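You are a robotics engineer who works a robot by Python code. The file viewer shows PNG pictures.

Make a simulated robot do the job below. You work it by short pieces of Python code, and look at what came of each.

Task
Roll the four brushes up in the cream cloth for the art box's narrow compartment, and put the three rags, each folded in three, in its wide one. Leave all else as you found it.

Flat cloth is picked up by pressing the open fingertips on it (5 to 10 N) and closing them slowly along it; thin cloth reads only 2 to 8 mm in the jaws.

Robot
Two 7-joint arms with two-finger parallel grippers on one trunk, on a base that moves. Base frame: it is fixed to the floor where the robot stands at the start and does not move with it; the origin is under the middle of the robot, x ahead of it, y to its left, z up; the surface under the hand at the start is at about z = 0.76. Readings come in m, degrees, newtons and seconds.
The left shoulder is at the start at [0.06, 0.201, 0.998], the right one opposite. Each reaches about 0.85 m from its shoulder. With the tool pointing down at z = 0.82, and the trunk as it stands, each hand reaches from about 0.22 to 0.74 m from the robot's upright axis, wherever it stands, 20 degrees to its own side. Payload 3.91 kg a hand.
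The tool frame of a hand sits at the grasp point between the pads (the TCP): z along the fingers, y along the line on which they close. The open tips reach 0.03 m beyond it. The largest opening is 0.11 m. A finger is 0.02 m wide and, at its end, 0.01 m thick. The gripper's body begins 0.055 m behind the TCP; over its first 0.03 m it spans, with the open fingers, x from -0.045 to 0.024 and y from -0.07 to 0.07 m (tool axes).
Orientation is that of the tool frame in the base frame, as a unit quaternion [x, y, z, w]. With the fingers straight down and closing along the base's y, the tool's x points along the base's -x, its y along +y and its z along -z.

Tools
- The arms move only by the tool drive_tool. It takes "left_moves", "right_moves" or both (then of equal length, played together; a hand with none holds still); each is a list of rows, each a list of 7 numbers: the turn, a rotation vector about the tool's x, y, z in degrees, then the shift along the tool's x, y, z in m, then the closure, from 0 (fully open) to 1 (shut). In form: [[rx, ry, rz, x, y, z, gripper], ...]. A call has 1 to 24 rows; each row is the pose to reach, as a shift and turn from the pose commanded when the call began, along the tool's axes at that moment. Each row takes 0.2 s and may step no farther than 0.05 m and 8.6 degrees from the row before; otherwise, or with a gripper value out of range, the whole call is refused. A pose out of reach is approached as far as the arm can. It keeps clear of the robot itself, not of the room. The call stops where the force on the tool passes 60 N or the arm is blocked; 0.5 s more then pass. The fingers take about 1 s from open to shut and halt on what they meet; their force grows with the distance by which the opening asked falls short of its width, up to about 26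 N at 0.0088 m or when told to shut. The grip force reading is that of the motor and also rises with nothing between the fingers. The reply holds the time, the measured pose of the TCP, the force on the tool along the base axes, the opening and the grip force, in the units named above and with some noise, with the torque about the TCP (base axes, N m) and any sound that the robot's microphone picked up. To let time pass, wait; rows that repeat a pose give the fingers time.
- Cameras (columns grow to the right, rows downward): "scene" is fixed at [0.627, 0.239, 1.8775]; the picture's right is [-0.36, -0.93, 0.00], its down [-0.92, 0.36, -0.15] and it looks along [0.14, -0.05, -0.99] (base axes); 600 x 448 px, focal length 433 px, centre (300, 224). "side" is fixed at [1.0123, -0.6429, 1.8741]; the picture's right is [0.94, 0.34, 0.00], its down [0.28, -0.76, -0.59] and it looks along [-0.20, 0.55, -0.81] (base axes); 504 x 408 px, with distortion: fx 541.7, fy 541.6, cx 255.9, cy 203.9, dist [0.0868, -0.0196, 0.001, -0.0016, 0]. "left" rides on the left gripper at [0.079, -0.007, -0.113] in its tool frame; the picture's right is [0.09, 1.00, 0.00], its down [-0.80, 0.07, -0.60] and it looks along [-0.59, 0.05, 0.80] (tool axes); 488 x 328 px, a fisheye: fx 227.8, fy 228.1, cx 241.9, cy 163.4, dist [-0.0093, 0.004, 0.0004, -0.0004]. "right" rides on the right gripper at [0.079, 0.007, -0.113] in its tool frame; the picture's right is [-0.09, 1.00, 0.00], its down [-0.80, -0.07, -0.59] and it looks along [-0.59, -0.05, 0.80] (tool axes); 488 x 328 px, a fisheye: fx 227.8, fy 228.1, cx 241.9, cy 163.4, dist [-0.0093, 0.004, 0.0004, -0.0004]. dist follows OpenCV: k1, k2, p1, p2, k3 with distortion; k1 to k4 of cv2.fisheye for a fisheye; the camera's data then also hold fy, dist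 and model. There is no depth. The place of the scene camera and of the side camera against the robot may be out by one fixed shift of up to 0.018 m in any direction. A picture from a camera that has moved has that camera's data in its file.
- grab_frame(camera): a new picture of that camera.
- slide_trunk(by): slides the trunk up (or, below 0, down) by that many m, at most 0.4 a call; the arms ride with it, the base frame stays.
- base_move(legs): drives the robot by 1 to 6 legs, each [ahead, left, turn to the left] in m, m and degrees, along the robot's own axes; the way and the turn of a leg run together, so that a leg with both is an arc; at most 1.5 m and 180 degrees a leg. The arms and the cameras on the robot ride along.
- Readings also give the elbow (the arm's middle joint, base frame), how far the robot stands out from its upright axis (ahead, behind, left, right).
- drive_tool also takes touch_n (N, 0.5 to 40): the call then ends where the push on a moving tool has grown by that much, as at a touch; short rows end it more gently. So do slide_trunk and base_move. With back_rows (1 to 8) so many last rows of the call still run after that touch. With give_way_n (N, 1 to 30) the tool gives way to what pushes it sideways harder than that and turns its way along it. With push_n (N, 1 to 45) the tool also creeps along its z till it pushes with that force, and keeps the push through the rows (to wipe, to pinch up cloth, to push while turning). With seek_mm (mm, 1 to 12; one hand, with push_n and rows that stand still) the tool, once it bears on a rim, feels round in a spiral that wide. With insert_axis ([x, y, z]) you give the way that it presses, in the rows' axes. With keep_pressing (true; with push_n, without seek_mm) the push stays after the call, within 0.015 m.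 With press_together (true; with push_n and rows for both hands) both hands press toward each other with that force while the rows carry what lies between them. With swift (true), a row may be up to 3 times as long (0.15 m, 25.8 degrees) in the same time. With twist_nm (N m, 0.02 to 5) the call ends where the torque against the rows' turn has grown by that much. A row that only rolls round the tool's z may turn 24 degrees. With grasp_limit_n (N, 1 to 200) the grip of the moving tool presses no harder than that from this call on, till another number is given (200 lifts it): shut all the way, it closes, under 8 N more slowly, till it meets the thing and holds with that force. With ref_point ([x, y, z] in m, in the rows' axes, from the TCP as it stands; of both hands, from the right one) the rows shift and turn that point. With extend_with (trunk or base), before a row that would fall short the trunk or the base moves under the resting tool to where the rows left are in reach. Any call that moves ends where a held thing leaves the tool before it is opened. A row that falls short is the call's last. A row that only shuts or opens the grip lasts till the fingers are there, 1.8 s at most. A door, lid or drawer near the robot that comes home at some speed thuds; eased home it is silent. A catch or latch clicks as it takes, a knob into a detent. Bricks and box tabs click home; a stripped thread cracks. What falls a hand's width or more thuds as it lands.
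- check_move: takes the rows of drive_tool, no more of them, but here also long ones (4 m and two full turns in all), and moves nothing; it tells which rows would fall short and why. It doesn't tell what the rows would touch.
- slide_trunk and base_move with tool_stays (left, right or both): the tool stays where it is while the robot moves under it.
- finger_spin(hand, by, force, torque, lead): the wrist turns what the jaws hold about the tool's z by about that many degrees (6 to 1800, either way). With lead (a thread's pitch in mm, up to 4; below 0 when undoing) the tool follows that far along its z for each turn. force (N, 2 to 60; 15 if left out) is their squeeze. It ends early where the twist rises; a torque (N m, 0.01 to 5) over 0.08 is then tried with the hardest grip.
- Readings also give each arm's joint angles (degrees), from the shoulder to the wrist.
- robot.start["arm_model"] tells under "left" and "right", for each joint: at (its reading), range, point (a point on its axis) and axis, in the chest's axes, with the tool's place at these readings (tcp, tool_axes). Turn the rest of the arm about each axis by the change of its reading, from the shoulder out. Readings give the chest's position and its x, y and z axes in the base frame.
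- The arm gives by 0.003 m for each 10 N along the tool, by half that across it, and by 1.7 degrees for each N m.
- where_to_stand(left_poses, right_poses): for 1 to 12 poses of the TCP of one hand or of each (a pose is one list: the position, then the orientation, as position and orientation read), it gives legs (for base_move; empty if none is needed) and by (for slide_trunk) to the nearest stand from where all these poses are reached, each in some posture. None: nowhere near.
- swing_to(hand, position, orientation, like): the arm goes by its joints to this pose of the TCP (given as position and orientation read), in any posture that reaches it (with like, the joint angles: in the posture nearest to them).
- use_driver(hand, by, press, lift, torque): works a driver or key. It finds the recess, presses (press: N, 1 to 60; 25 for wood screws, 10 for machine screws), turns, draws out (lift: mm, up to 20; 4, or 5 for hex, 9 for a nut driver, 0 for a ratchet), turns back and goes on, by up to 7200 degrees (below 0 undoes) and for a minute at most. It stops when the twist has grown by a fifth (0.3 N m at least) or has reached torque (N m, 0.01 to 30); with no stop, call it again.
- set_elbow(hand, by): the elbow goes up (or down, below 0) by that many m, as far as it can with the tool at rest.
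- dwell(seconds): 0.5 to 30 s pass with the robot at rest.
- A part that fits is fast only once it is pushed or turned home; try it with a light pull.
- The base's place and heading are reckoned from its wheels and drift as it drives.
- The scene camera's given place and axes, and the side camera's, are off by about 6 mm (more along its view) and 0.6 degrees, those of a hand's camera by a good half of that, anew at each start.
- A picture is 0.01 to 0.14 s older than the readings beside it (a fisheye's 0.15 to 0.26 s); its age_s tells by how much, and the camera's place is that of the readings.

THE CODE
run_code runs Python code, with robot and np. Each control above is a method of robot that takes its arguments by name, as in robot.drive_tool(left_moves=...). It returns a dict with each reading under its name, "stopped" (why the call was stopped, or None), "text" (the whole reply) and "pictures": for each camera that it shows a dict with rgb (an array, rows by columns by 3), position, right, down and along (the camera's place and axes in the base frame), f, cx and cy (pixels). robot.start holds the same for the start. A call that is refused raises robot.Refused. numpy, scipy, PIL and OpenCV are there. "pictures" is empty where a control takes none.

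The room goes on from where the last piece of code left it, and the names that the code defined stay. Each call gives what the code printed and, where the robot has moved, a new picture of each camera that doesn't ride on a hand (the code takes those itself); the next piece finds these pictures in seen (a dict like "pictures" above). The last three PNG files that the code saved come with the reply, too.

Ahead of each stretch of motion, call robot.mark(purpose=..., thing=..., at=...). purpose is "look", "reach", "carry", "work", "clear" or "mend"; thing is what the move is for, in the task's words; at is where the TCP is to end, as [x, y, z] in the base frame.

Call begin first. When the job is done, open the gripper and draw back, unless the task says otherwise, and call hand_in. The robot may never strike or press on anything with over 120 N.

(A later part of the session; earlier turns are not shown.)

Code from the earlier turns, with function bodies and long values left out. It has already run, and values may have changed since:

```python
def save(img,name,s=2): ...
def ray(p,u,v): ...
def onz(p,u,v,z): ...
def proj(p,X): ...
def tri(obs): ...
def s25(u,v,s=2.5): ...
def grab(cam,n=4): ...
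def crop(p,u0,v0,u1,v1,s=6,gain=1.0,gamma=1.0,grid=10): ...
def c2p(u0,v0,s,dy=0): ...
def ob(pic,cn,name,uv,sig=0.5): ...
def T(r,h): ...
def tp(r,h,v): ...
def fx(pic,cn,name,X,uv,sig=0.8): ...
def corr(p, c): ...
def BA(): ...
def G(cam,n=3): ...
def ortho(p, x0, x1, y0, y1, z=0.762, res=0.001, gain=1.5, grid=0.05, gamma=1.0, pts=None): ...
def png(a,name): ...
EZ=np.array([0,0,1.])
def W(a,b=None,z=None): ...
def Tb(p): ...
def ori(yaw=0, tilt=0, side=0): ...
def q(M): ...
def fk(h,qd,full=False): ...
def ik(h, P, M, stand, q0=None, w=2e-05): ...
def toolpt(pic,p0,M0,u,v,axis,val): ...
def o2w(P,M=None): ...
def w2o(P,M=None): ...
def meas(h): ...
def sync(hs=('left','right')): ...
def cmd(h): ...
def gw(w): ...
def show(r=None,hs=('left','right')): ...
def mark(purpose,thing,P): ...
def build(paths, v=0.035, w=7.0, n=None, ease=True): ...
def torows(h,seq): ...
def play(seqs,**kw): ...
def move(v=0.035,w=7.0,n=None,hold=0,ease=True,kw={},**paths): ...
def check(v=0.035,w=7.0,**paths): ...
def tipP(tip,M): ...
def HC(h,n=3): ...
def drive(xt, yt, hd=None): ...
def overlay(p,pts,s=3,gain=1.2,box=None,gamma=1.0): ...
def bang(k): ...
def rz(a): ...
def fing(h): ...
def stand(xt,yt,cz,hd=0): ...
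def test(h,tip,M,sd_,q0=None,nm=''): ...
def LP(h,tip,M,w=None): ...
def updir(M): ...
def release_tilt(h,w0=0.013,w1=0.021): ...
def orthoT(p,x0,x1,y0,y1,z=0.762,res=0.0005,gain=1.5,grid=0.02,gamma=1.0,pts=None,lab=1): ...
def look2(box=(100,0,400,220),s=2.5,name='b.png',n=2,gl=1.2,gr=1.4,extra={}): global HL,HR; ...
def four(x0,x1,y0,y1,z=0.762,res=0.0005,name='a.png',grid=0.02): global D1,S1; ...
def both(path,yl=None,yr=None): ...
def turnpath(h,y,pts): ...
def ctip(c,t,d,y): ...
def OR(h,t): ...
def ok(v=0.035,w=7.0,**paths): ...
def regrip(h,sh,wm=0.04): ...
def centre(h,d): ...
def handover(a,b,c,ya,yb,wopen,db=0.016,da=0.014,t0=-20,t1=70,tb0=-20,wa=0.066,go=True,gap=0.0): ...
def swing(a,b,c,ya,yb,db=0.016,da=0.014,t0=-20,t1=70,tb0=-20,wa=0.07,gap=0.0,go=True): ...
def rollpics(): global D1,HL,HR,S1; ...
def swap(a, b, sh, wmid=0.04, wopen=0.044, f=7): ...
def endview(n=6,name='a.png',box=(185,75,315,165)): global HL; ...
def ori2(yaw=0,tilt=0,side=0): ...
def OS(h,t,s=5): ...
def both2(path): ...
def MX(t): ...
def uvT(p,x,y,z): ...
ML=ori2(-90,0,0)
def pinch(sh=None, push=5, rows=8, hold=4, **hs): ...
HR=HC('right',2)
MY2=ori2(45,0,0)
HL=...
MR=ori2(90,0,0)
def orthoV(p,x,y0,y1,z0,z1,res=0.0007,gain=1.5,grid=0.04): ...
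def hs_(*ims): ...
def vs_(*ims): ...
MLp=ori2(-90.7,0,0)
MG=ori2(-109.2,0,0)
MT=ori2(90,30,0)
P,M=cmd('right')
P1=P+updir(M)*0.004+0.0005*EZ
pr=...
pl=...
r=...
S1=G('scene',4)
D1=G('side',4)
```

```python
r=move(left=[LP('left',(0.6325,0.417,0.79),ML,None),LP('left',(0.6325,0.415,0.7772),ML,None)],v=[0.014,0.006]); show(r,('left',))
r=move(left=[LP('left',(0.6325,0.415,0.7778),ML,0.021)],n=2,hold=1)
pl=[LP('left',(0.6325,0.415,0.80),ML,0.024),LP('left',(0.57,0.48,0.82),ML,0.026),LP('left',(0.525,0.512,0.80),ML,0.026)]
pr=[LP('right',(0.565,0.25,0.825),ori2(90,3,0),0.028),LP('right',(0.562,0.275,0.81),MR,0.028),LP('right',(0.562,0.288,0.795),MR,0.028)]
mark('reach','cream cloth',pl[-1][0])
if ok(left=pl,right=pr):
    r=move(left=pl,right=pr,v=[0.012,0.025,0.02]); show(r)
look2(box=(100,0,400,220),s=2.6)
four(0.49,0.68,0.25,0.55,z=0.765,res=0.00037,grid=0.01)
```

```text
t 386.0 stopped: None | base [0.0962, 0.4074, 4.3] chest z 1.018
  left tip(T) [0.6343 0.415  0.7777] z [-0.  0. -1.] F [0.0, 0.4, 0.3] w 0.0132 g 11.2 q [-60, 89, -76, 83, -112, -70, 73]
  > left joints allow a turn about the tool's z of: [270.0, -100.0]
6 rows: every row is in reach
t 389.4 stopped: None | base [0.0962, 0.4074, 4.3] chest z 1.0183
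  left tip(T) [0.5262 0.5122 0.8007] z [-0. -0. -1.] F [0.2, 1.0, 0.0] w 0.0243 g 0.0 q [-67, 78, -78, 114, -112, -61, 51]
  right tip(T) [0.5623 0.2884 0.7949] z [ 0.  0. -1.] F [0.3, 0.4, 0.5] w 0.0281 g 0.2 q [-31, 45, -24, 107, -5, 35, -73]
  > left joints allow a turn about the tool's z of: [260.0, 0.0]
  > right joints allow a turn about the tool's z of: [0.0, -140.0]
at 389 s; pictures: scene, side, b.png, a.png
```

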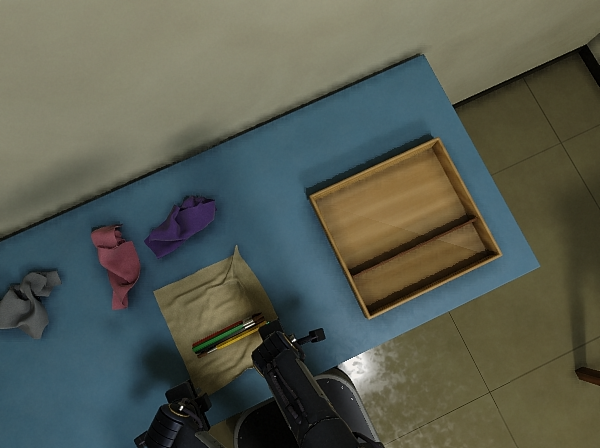

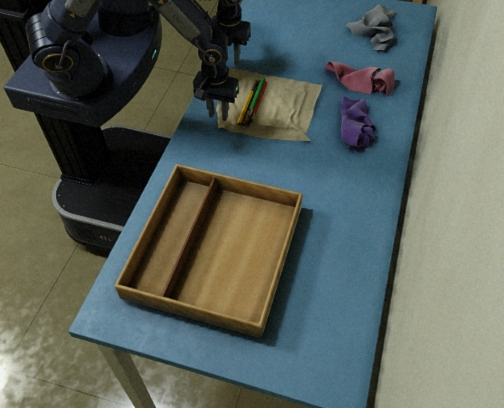

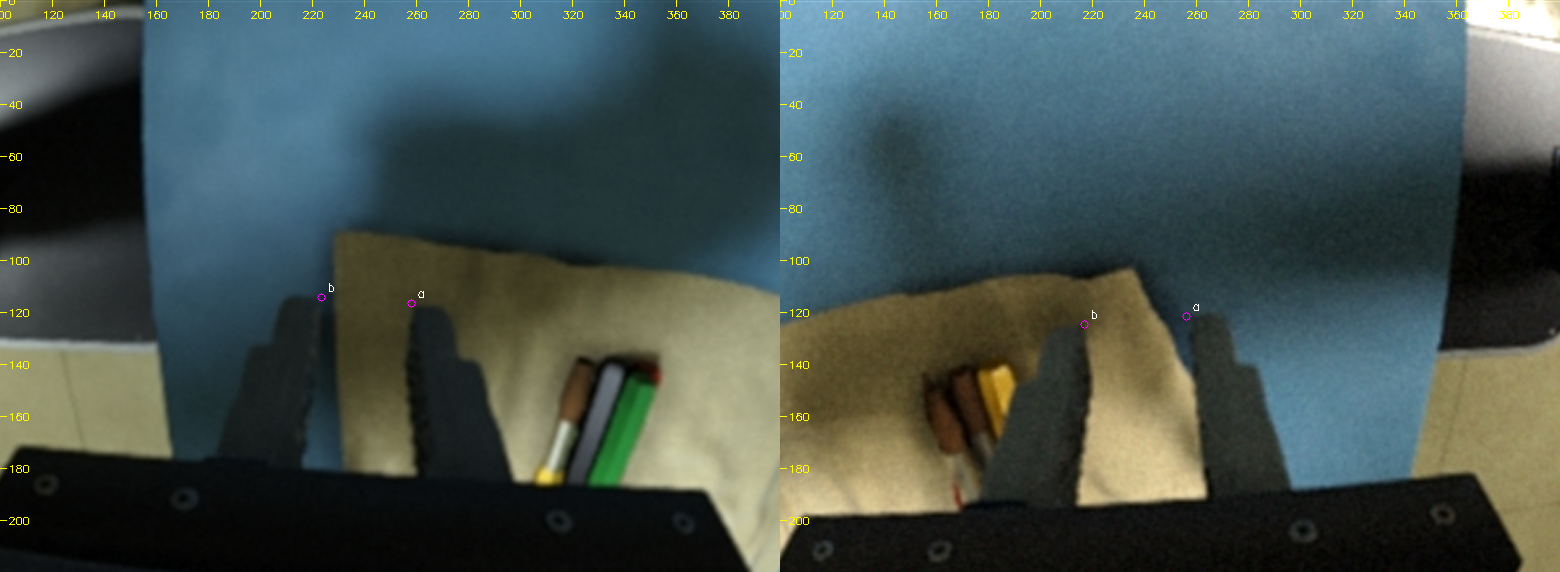

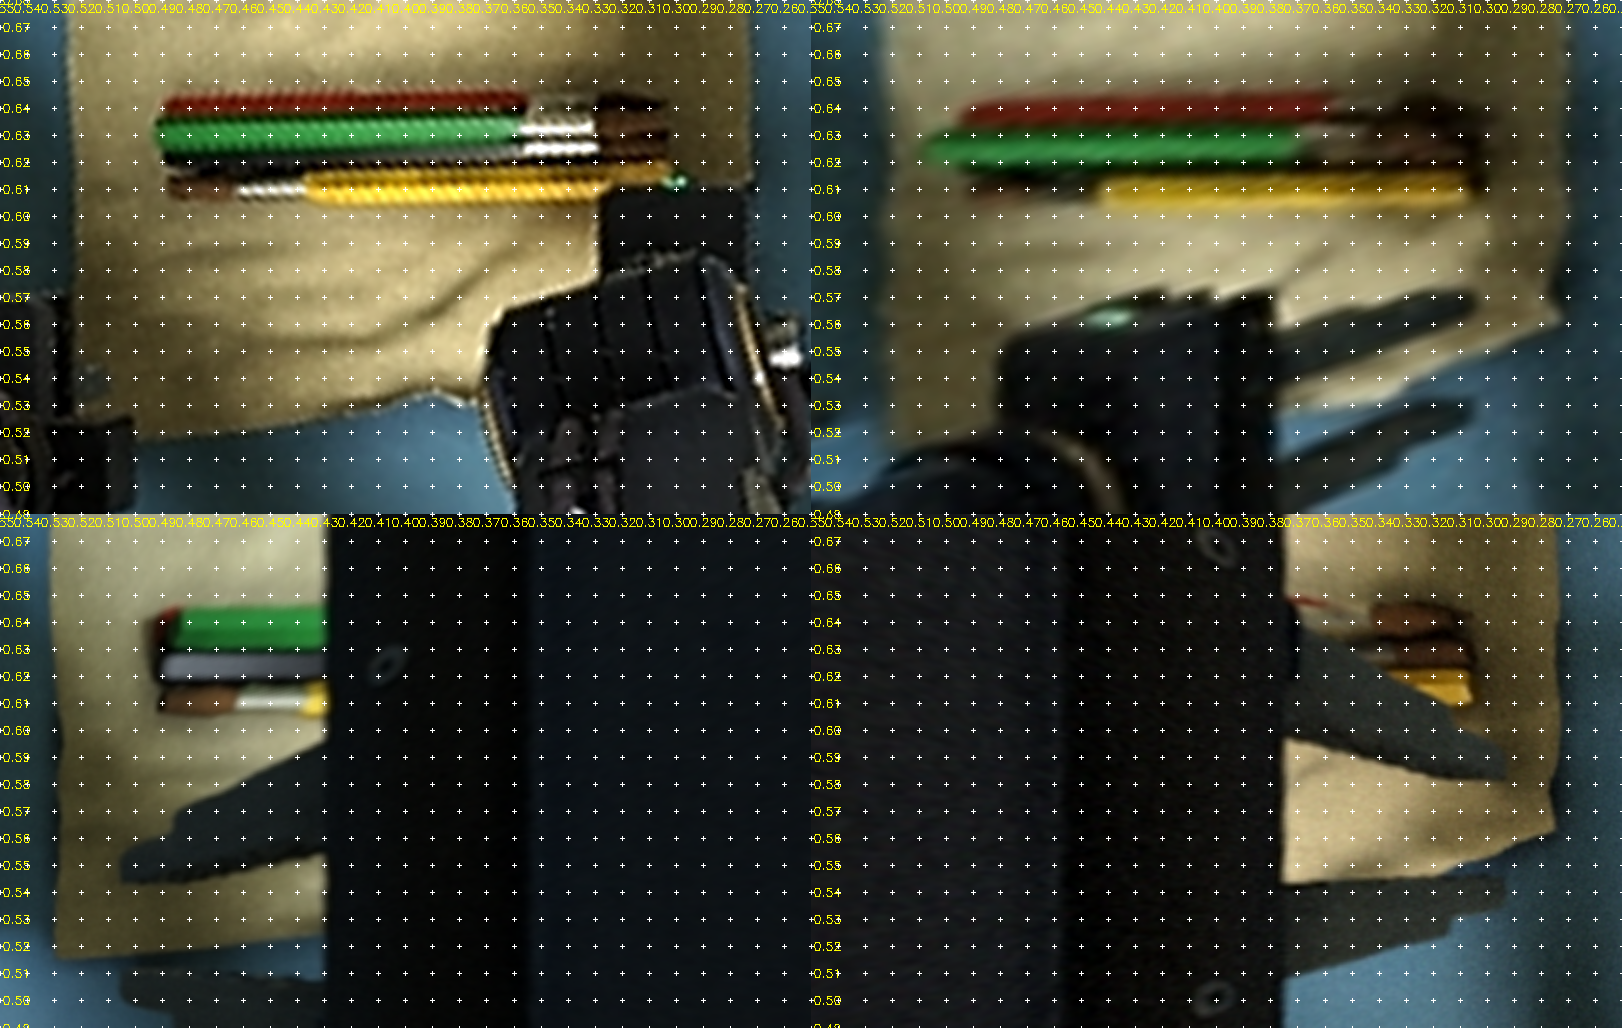

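```python
from scipy.spatial import ConvexHull
def invol(circ,r,x0,L,sgn,angs):
    # cloth leaves the table at x0 (foot of the bundle) and is turned over it; sgn=+1: turned away from me. angs: direction of the free part, 0 = lying, 90 = upright, 180 = level on the other side
    a=np.radians(np.arange(0,360,3)); pts=np.vstack([np.c_[sgn*cx+r*np.cos(a),cz+r*np.sin(a)] for cx,cz in circ]+[[[sgn*x0,0.762]]])
    H=pts[ConvexHull(pts).vertices][::-1]; k=np.argmin(np.linalg.norm(H-[sgn*x0,0.762],axis=1)); H=np.roll(H,-k,0)
    out=[]
    for A in angs:
        i=0;used=0
        while True:
            e=H[i+1]-H[i]; ea=(180-np.degrees(np.arctan2(e[1],e[0])))%360
            if ea>A or used+np.linalg.norm(e)>L: break
            used+=np.linalg.norm(e); i+=1
        p=H[i]+(L-used)*np.array([-np.cos(np.radians(A)),np.sin(np.radians(A))]); out.append((sgn*p[0],p[1]))
    return np.array(out)
circ=[(0.6125,0.7685),(0.626,0.7685),(0.640,0.7685),(0.633,0.780)]
print(invol(circ,0.0075,0.607,0.072,1,[20,50,80,110,140,160,180,200]).round(4))
print(invol(circ,0.0075,0.607,0.054,1,[20,50,80,110,140,160,180,200]).round(4))
pl=[LP('left',(0.521,0.507,0.772),ML,0.024)]; pr=[LP('right',(0.545,0.33,0.79),MR,0.024),LP('right',(0.539,0.346,0.773),MR,0.024)]
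pl=[LP('left',(0.522,0.508,0.785),ML,0.024)]+pl
if ok(left=pl,right=pr):
    r=move(left=pl,right=pr,v=0.016,kw=dict(grasp_limit_n=200))
    r=pinch(left=(0.521,0.507,0.7608),right=(0.539,0.346,0.7608),sh={'left':(0.012,0),'right':(0.012,0)},rows=6,hold=2)
look2(box=(100,0,400,220),s=2.6)
```

```text
[[0.5393 0.7866]
 [0.5607 0.8172]
 [0.5936 0.8327]
 [0.6268 0.8298]
 [0.6526 0.8119]
 [0.661  0.7982]
 [0.6629 0.7875]
 [0.6612 0.7777]]
[[0.5563 0.7805]
 [0.5723 0.8034]
 [0.5967 0.8149]
 [0.6207 0.8129]
 [0.6388 0.8003]
 [0.644  0.792 ]
 [0.6449 0.7875]
 [0.6443 0.7839]]
2 rows: every row is in reach
down {'left': ([0.5208, 0.5068, 0.7613], [-0.1, 0.5, 0.5]), 'right': ([0.5394, 0.3462, 0.7611], [0.4, 0.0, 2.7])} None
t 394.5 stopped: None | base [0.0962, 0.4074, 4.3] chest z 1.0175
  left tip(T) [0.5327 0.5068 0.7611] z [-0.  0. -1.] F [-0.8, 0.2, 5.9] w 0.0016 g 12.8 q [-59, 70, -62, 112, -120, -44, 58]
  right tip(T) [0.5515 0.3462 0.7611] z [ 0.  0. -1.] F [-1.1, 0.8, 4.6] w 0.0073 g 15.0 q [-36, 53, -22, 105, -3, 31, -66]
  > left joints allow a turn about the tool's z of: [260.0, -10.0]
  > right joints allow a turn about the tool's z of: [0.0, -150.0]
at 395 s; pictures: scene, side, b.png
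```

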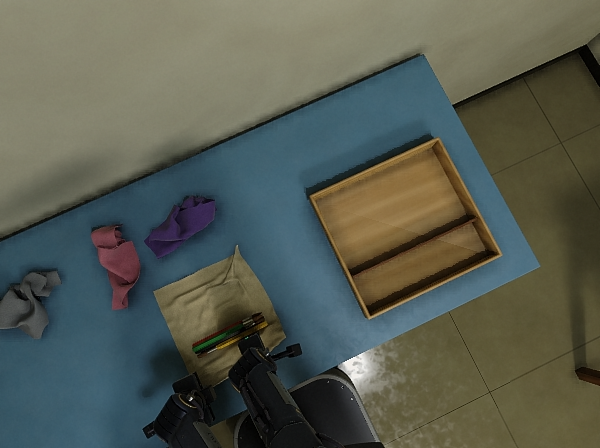

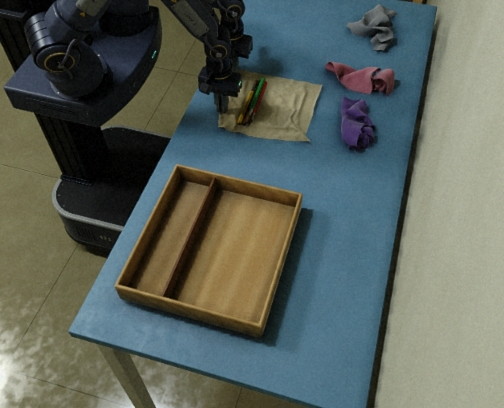

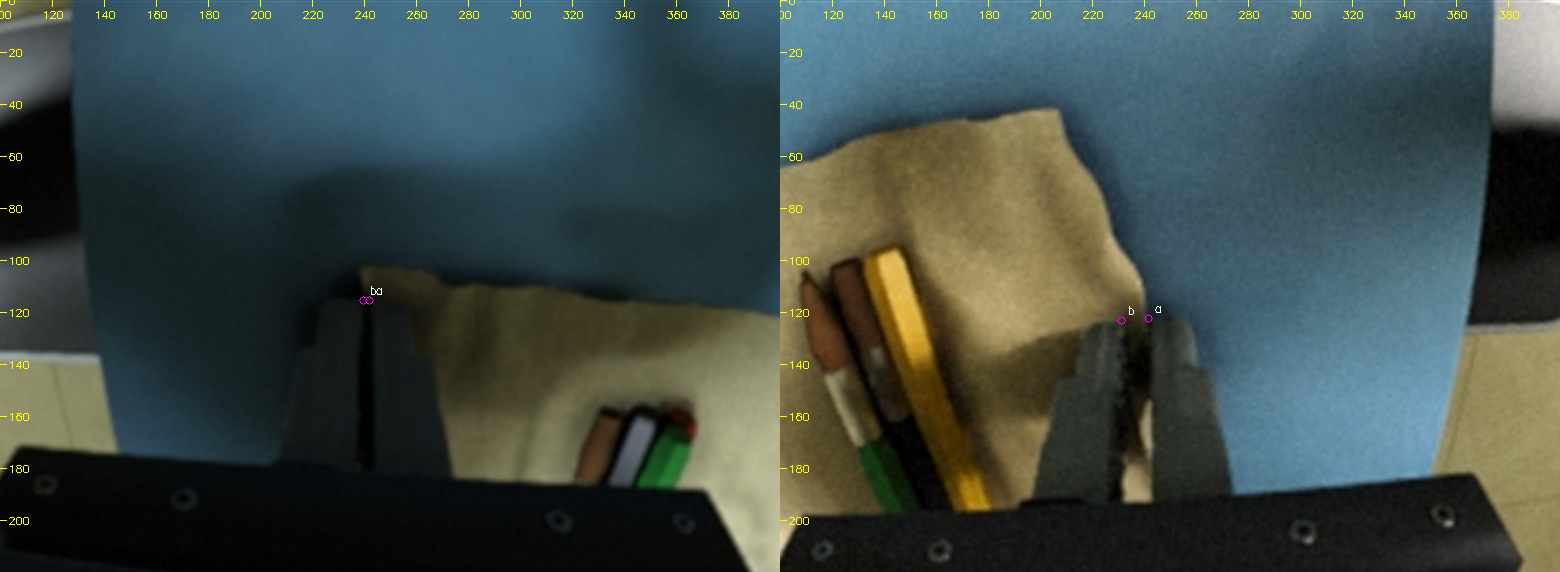

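```python
sync()
aL=invol(circ,0.0075,0.607,0.0725,1,[20,50,80,110,140,160,178]); aR=invol(circ,0.0075,0.607,0.055,1,[20,50,80,110,130,145,156])
pl=[LP('left',(x,0.5065,z),ML,None) for x,z in aL]; pr=[LP('right',(x,0.3462,z),MR,None) for x,z in aR]
mark('work','cream cloth',pl[-1][0])
if ok(left=pl,right=pr):
    r=move(left=pl,right=pr,v=0.013); show(r)
look2(box=(100,20,400,220),s=2.6)
four(0.57,0.72,0.25,0.55,z=0.775,res=0.00037,grid=0.02)
```

```text
7 rows: every row is in reach
t 398.7 stopped: None | base [0.0962, 0.4074, 4.3] chest z 1.0175
  left tip(T) [0.6637 0.5054 0.788 ] z [ 0.01 -0.   -1.  ] F [0.1, 0.2, 0.5] w 0.0016 g 13.1 q [-47, 76, -66, 83, -128, -60, 68]
  right tip(T) [0.6447 0.3459 0.792 ] z [ 0.  0. -1.] F [-0.1, 0.5, 0.4] w 0.0073 g 14.4 q [-30, 56, -20, 85, -4, 47, -70]
  > left joints allow a turn about the tool's z of: [260.0, -110.0]
  > right joints allow a turn about the tool's z of: [40.0, -130.0]
at 399 s; pictures: scene, side, b.png, a.png
```

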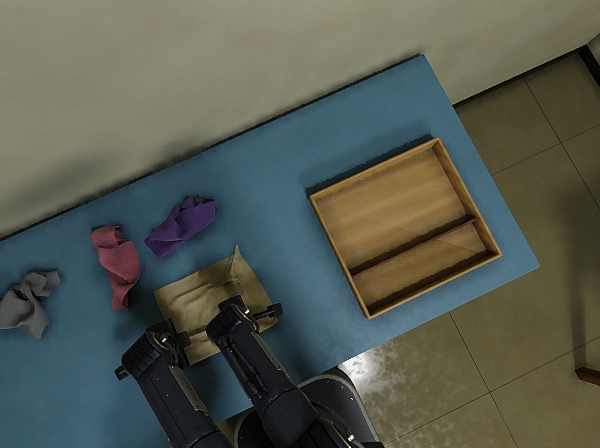

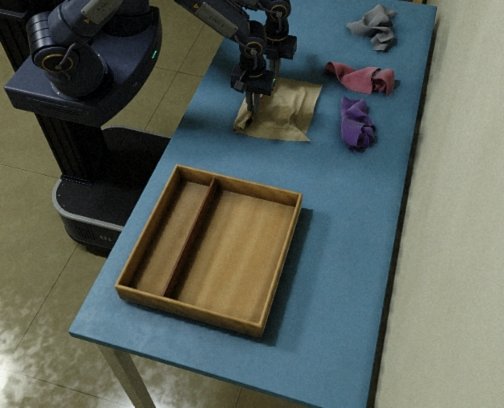

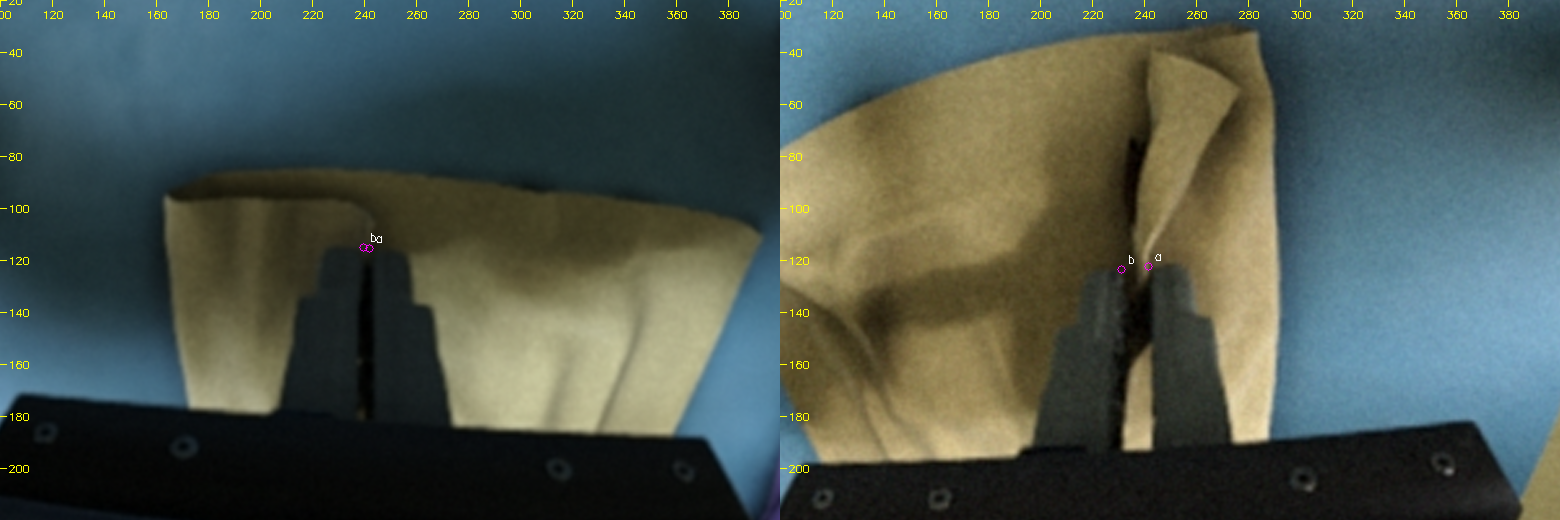

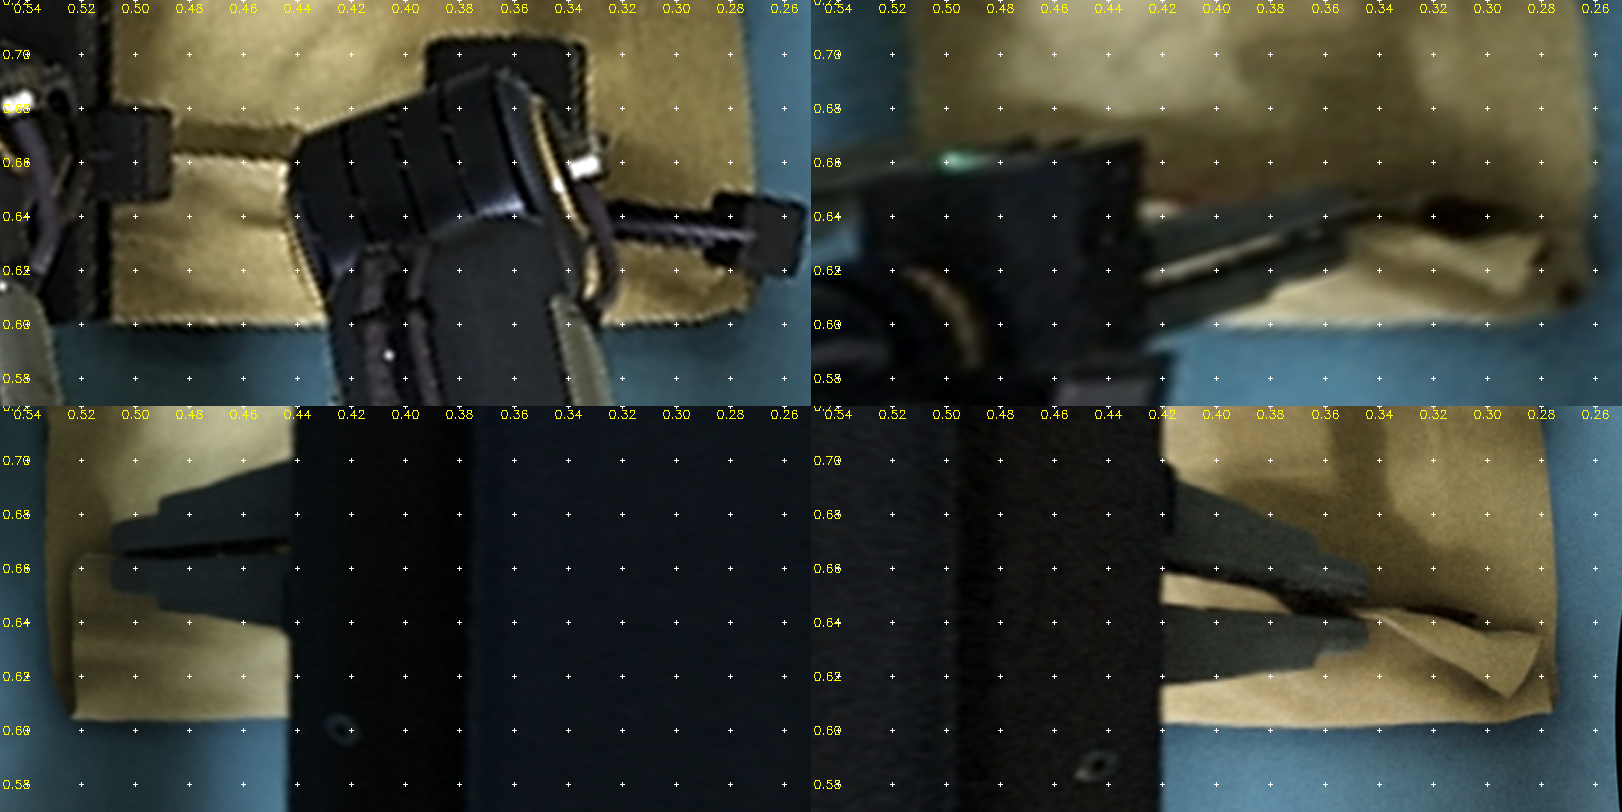

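```python
sync()
pl=[LP('left',(0.664,0.5065,0.777),ML,None),LP('left',(0.670,0.5065,0.775),ML,0.014)]
pr=[LP('right',(0.648,0.3462,0.789),MR,None),LP('right',(0.654,0.3462,0.789),MR,0.018)]
r=move(left=pl,right=pr,n=4,ease=False,hold=1)
pl=[LP('left',(0.680,0.5065,0.770),ML,0.014),LP('left',(0.697,0.5065,0.7695),ML,0.014),LP('left',(0.73,0.508,0.795),ML,0.024),LP('left',(0.785,0.512,0.80),ML,0.024)]
pr=[LP('right',(0.668,0.3462,0.785),MR,0.018),LP('right',(0.688,0.3462,0.774),MR,0.018),LP('right',(0.725,0.335,0.797),MR,0.024),LP('right',(0.785,0.312,0.80),MR,0.026)]
if ok(left=pl,right=pr):
    r=move(left=pl,right=pr,v=[0.008,0.009,0.02,0.025],kw=dict(grasp_limit_n=200)); show(r)
look2(box=(100,20,488,220),s=2.0)
four(0.58,0.84,0.25,0.55,z=0.768,res=0.00045,grid=0.02)
```

```text
6 rows: every row is in reach
t 402.8 stopped: None | base [0.0962, 0.4074, 4.3] chest z 1.0173
  left tip(T) [0.7848 0.5118 0.7993] z [-0. -0. -1.] F [-0.1, 0.5, 0.4] w 0.0238 g 0.0 q [-28, 84, -68, 42, -131, -77, 82]
  right tip(T) [0.7849 0.313  0.8003] z [-0. -0. -1.] F [0.4, 0.3, 0.3] w 0.0251 g 0.0 q [-16, 73, -18, 41, -3, 71, -78]
  > left joints allow a turn about the tool's z of: [260.0, -90.0]
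  > right joints allow a turn about the tool's z of: [270.0, -100.0]
at 403 s; pictures: scene, side, b.png, a.png
```

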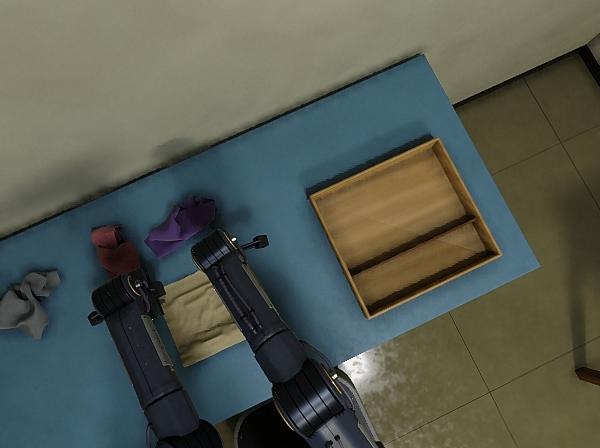

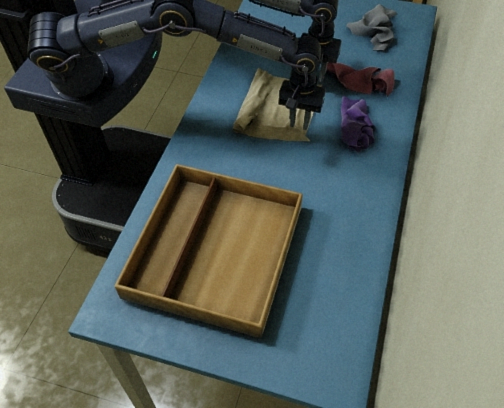

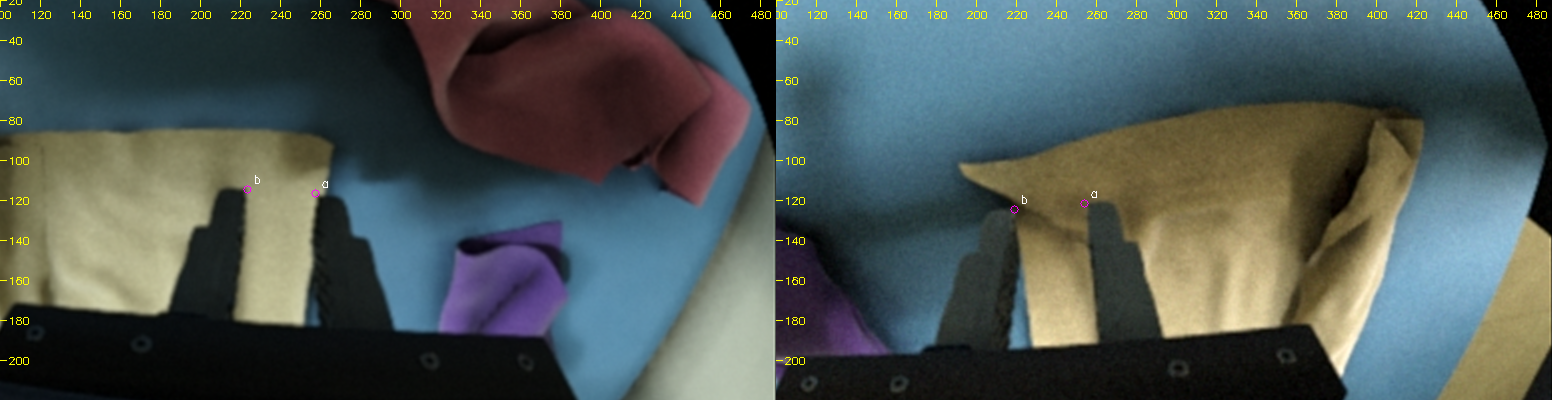

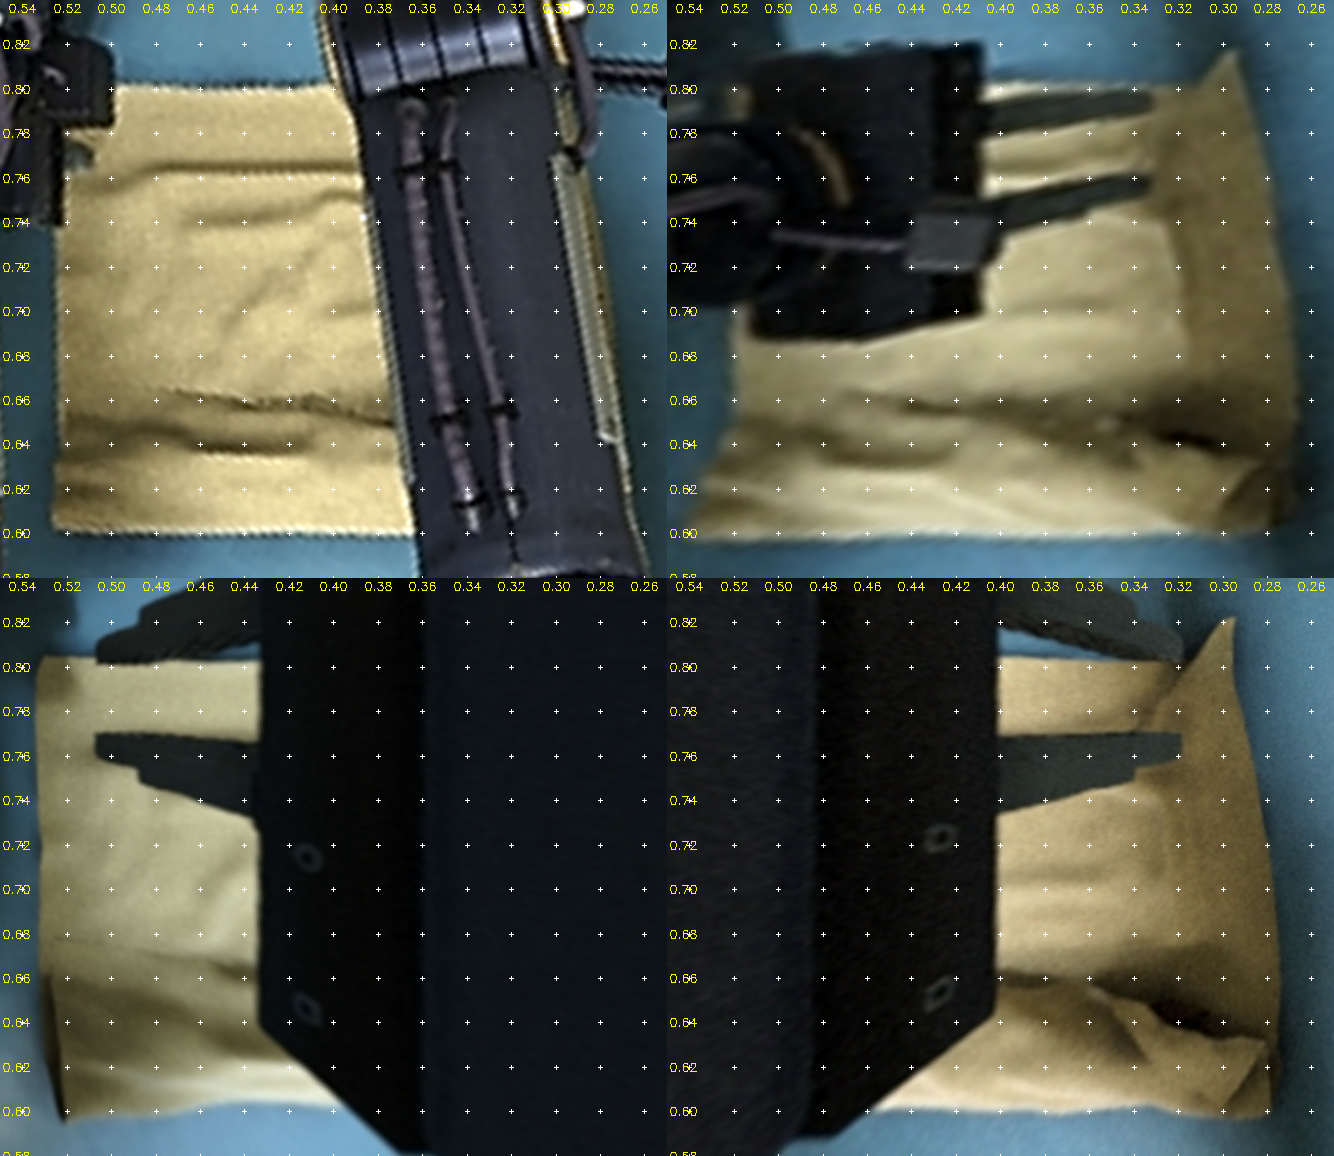

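```python
sync()
pl=[LP('left',(0.799,0.515,0.772),ML,0.024)]; pr=[LP('right',(0.806,0.306,0.772),MR,0.036)]
mark('reach','cream cloth',pl[-1][0])
r=move(left=pl,right=pr,v=0.012)
r=pinch(left=(0.799,0.515,0.7608),right=(0.806,0.306,0.7608),sh={'left':(-0.012,0),'right':(-0.018,0)},rows=6,hold=2)
sync()
A=[15,40,65,90,115,140,160,175]
aB=invol(circ,0.009,0.648,0.138,-1,A); print(aB.round(4))
pl=[LP('left',(x,0.515-0.003*i/7,z),ML,None) for i,(x,z) in enumerate(aB)]; pr=[LP('right',(x+0.001*(1-2*i/7),0.306-0.004*i/7,z),MR,None) for i,(x,z) in enumerate(aB)]
mark('work','cream cloth',pl[-1][0])
if r['left_width']>0.001 and r['right_width']>0.001 and ok(left=pl,right=pr):
    r=move(left=pl,right=pr,v=0.018); show(r)
look2(box=(100,20,400,220),s=2.6)
four(0.50,0.70,0.25,0.55,z=0.78,res=0.0004,grid=0.02)
```

```text
down {'left': ([0.7988, 0.5149, 0.7612], [0.0, 0.9, 1.4]), 'right': ([0.8058, 0.3063, 0.7612], [1.1, 0.5, 3.0])} None
t 407.8 stopped: None | base [0.0963, 0.4074, 4.3] chest z 1.0173
  left tip(T) [0.7872 0.5147 0.7612] z [ 0.  0. -1.] F [1.1, 1.0, 4.6] w 0.0019 g 4.5 q [-26, 87, -68, 41, -130, -74, 82]
  right tip(T) [0.7883 0.3065 0.7613] z [ 0.  0. -1.] F [1.0, 0.6, 4.7] w 0.0022 g 21.6 q [-14, 77, -18, 40, -3, 67, -79]
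  > left joints allow a turn about the tool's z of: [260.0, -90.0]
  > right joints allow a turn about the tool's z of: [270.0, -100.0]
[[0.7813 0.7977]
 [0.7537 0.8507]
 [0.7063 0.8871]
 [0.649  0.8999]
 [0.5943 0.8878]
 [0.5544 0.8577]
 [0.5356 0.825 ]
 [0.5296 0.7981]]
13 rows: every row is in reach
t 413.4 stopped: None | base [0.0962, 0.4074, 4.3] chest z 1.0183
  left tip(T) [0.5285 0.5116 0.7955] z [-0.   -0.01 -1.  ] F [0.0, 0.3, 0.3] w 0.0019 g 3.5 q [-62, 67, -67, 114, -123, -49, 58]
  right tip(T) [0.5285 0.3013 0.7954] z [-0.  0. -1.] F [0.1, 0.9, 0.5] w 0.0022 g 22.0 q [-33, 42, -21, 113, -10, 32, -65]
  > left joints allow a turn about the tool's z of: [260.0, -120.0]
  > right joints allow a turn about the tool's z of: [60.0, -150.0]
at 413 s; pictures: scene, side, b.png, a.png
```

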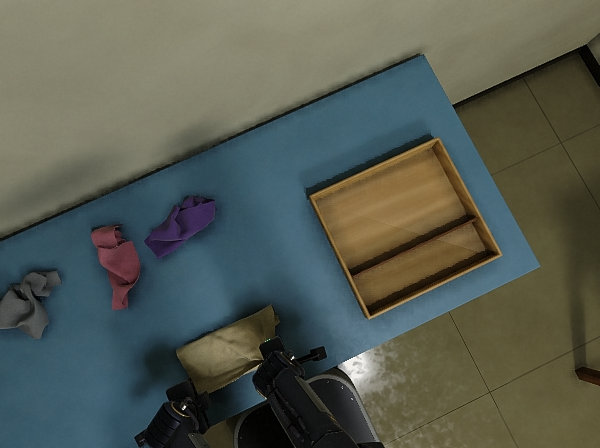

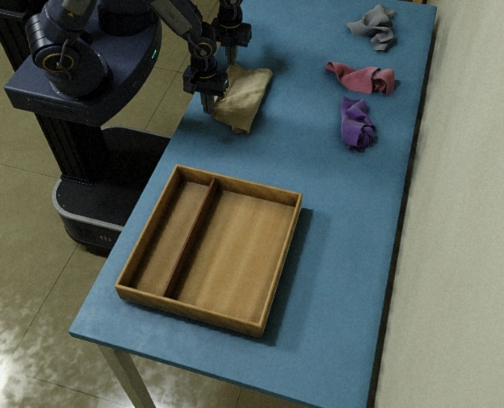

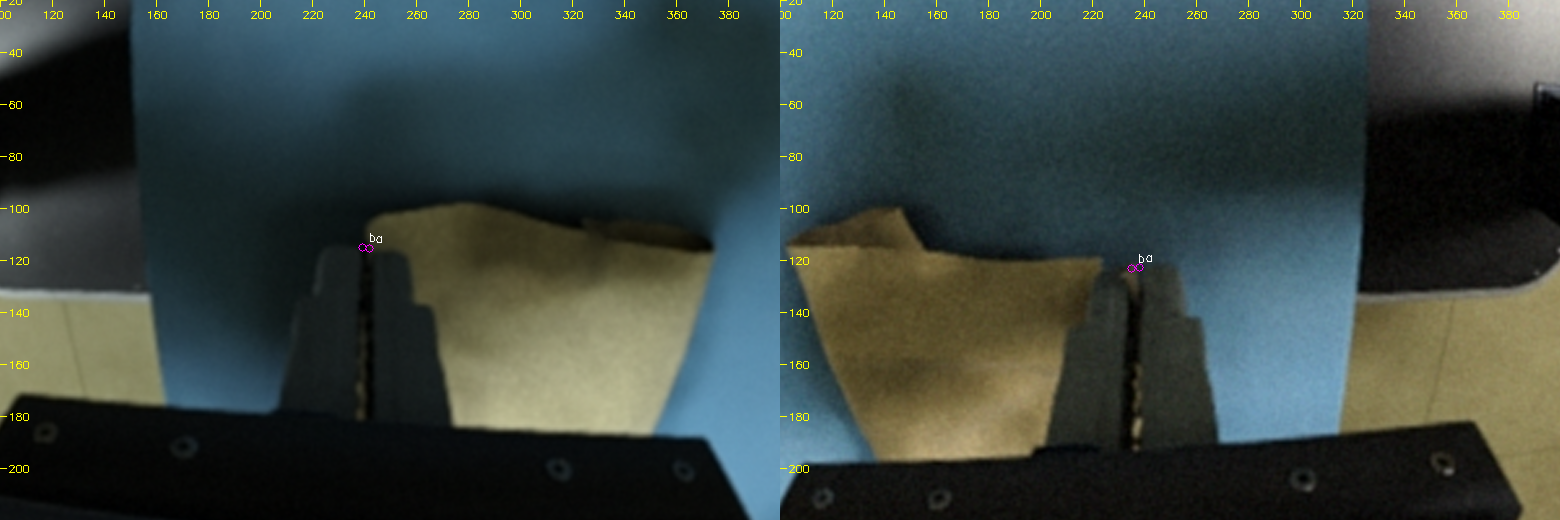

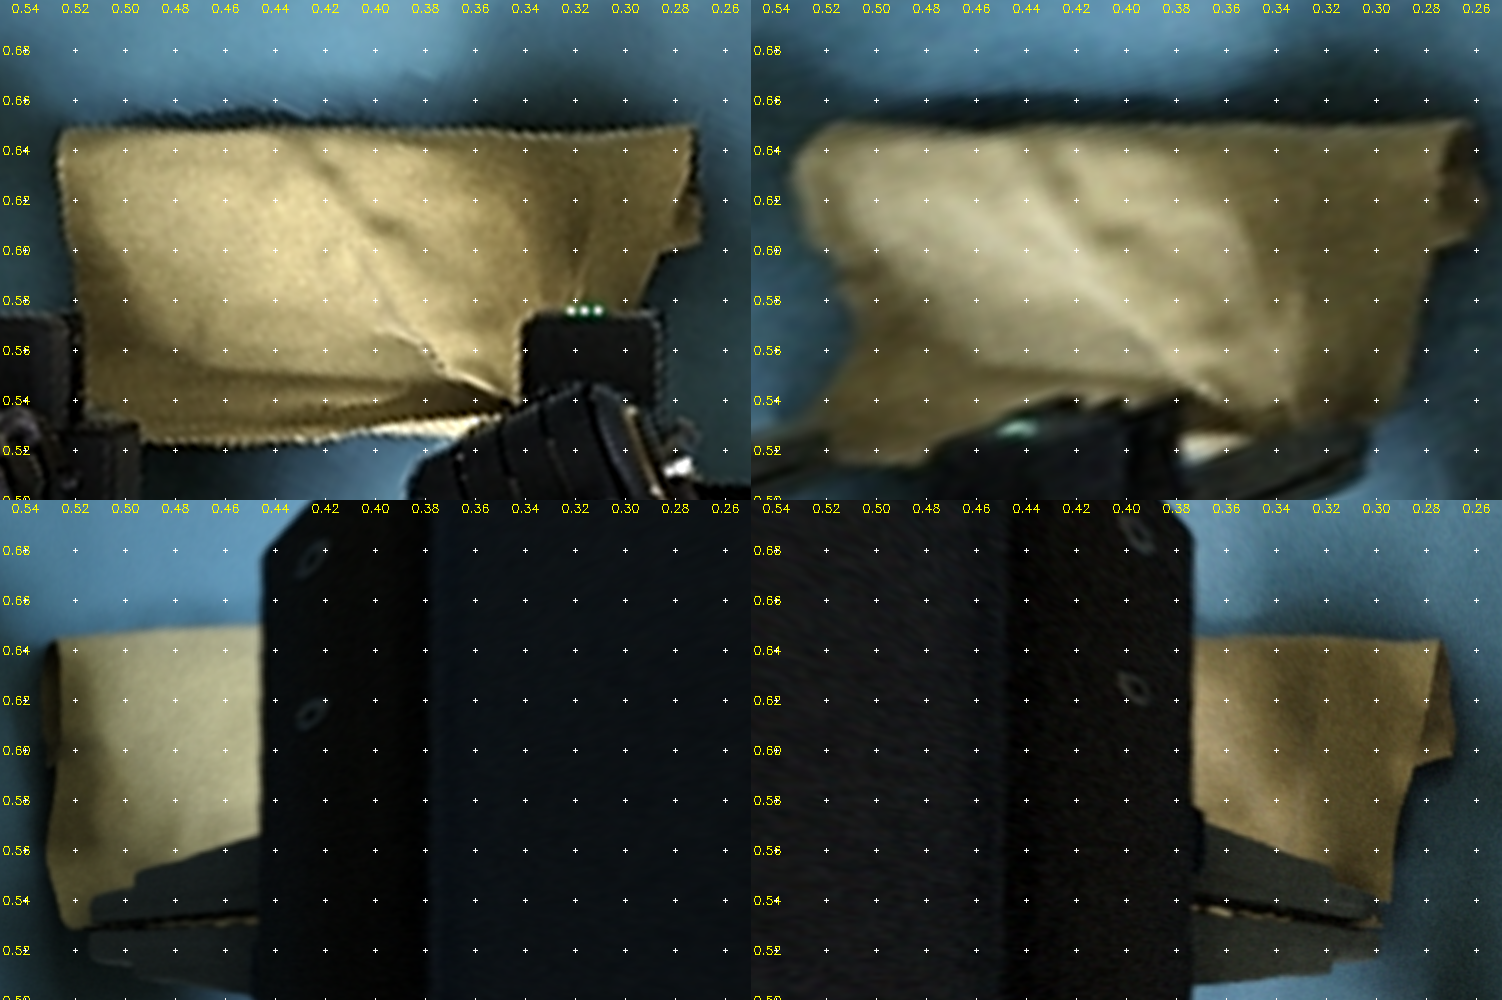

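```python
sync()
pl=[LP('left',(0.531,0.512,0.778),ML,None),LP('left',(0.536,0.512,0.767),ML,None),LP('left',(0.530,0.512,0.7665),ML,0.014)]
pr=[LP('right',(0.531,0.301,0.778),MR,None),LP('right',(0.536,0.301,0.767),MR,None),LP('right',(0.530,0.301,0.7665),MR,0.014)]
r=move(left=pl[:2],right=pr[:2],v=0.012)
r=move(left=pl[2:],right=pr[2:],n=2,hold=1)
pl=[LP('left',(0.508,0.512,0.767),ML,0.014),LP('left',(0.505,0.513,0.795),ML,0.025),LP('left',(0.57,0.517,0.82),ML,0.06),LP('left',(0.622,0.519,0.80),ML,0.072)]
pr=[LP('right',(0.503,0.298,0.767),MR,0.014),LP('right',(0.50,0.296,0.795),MR,0.025),LP('right',(0.57,0.286,0.82),MR,0.06),LP('right',(0.622,0.282,0.80),MR,0.072)]
mark('reach','roll of brushes',pl[-1][0])
if ok(left=pl,right=pr):
    r=move(left=pl,right=pr,v=[0.009,0.014,0.025,0.02],kw=dict(grasp_limit_n=200)); show(r)
look2(box=(100,20,400,220),s=2.6,n=4)
four(0.50,0.70,0.25,0.55,z=0.772,res=0.0004,grid=0.02)
```

```text
7 rows: every row is in reach
t 418.7 stopped: None | base [0.0962, 0.4074, 4.3] chest z 1.0179
  left tip(T) [0.6219 0.5191 0.8003] z [ 0.  0. -1.] F [-0.5, 1.0, -0.3] w 0.0732 g 0.0 q [-52, 72, -68, 94, -127, -58, 64]
  right tip(T) [0.6217 0.2825 0.8003] z [ 0.01 -0.   -1.  ] F [0.1, 0.7, 0.4] w 0.0729 g 0.0 q [-25, 49, -21, 94, -7, 43, -74]
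  > left joints allow a turn about the tool's z of: [260.0, -120.0]
  > right joints allow a turn about the tool's z of: [90.0, -130.0]
at 419 s; pictures: scene, side, b.png, a.png
```

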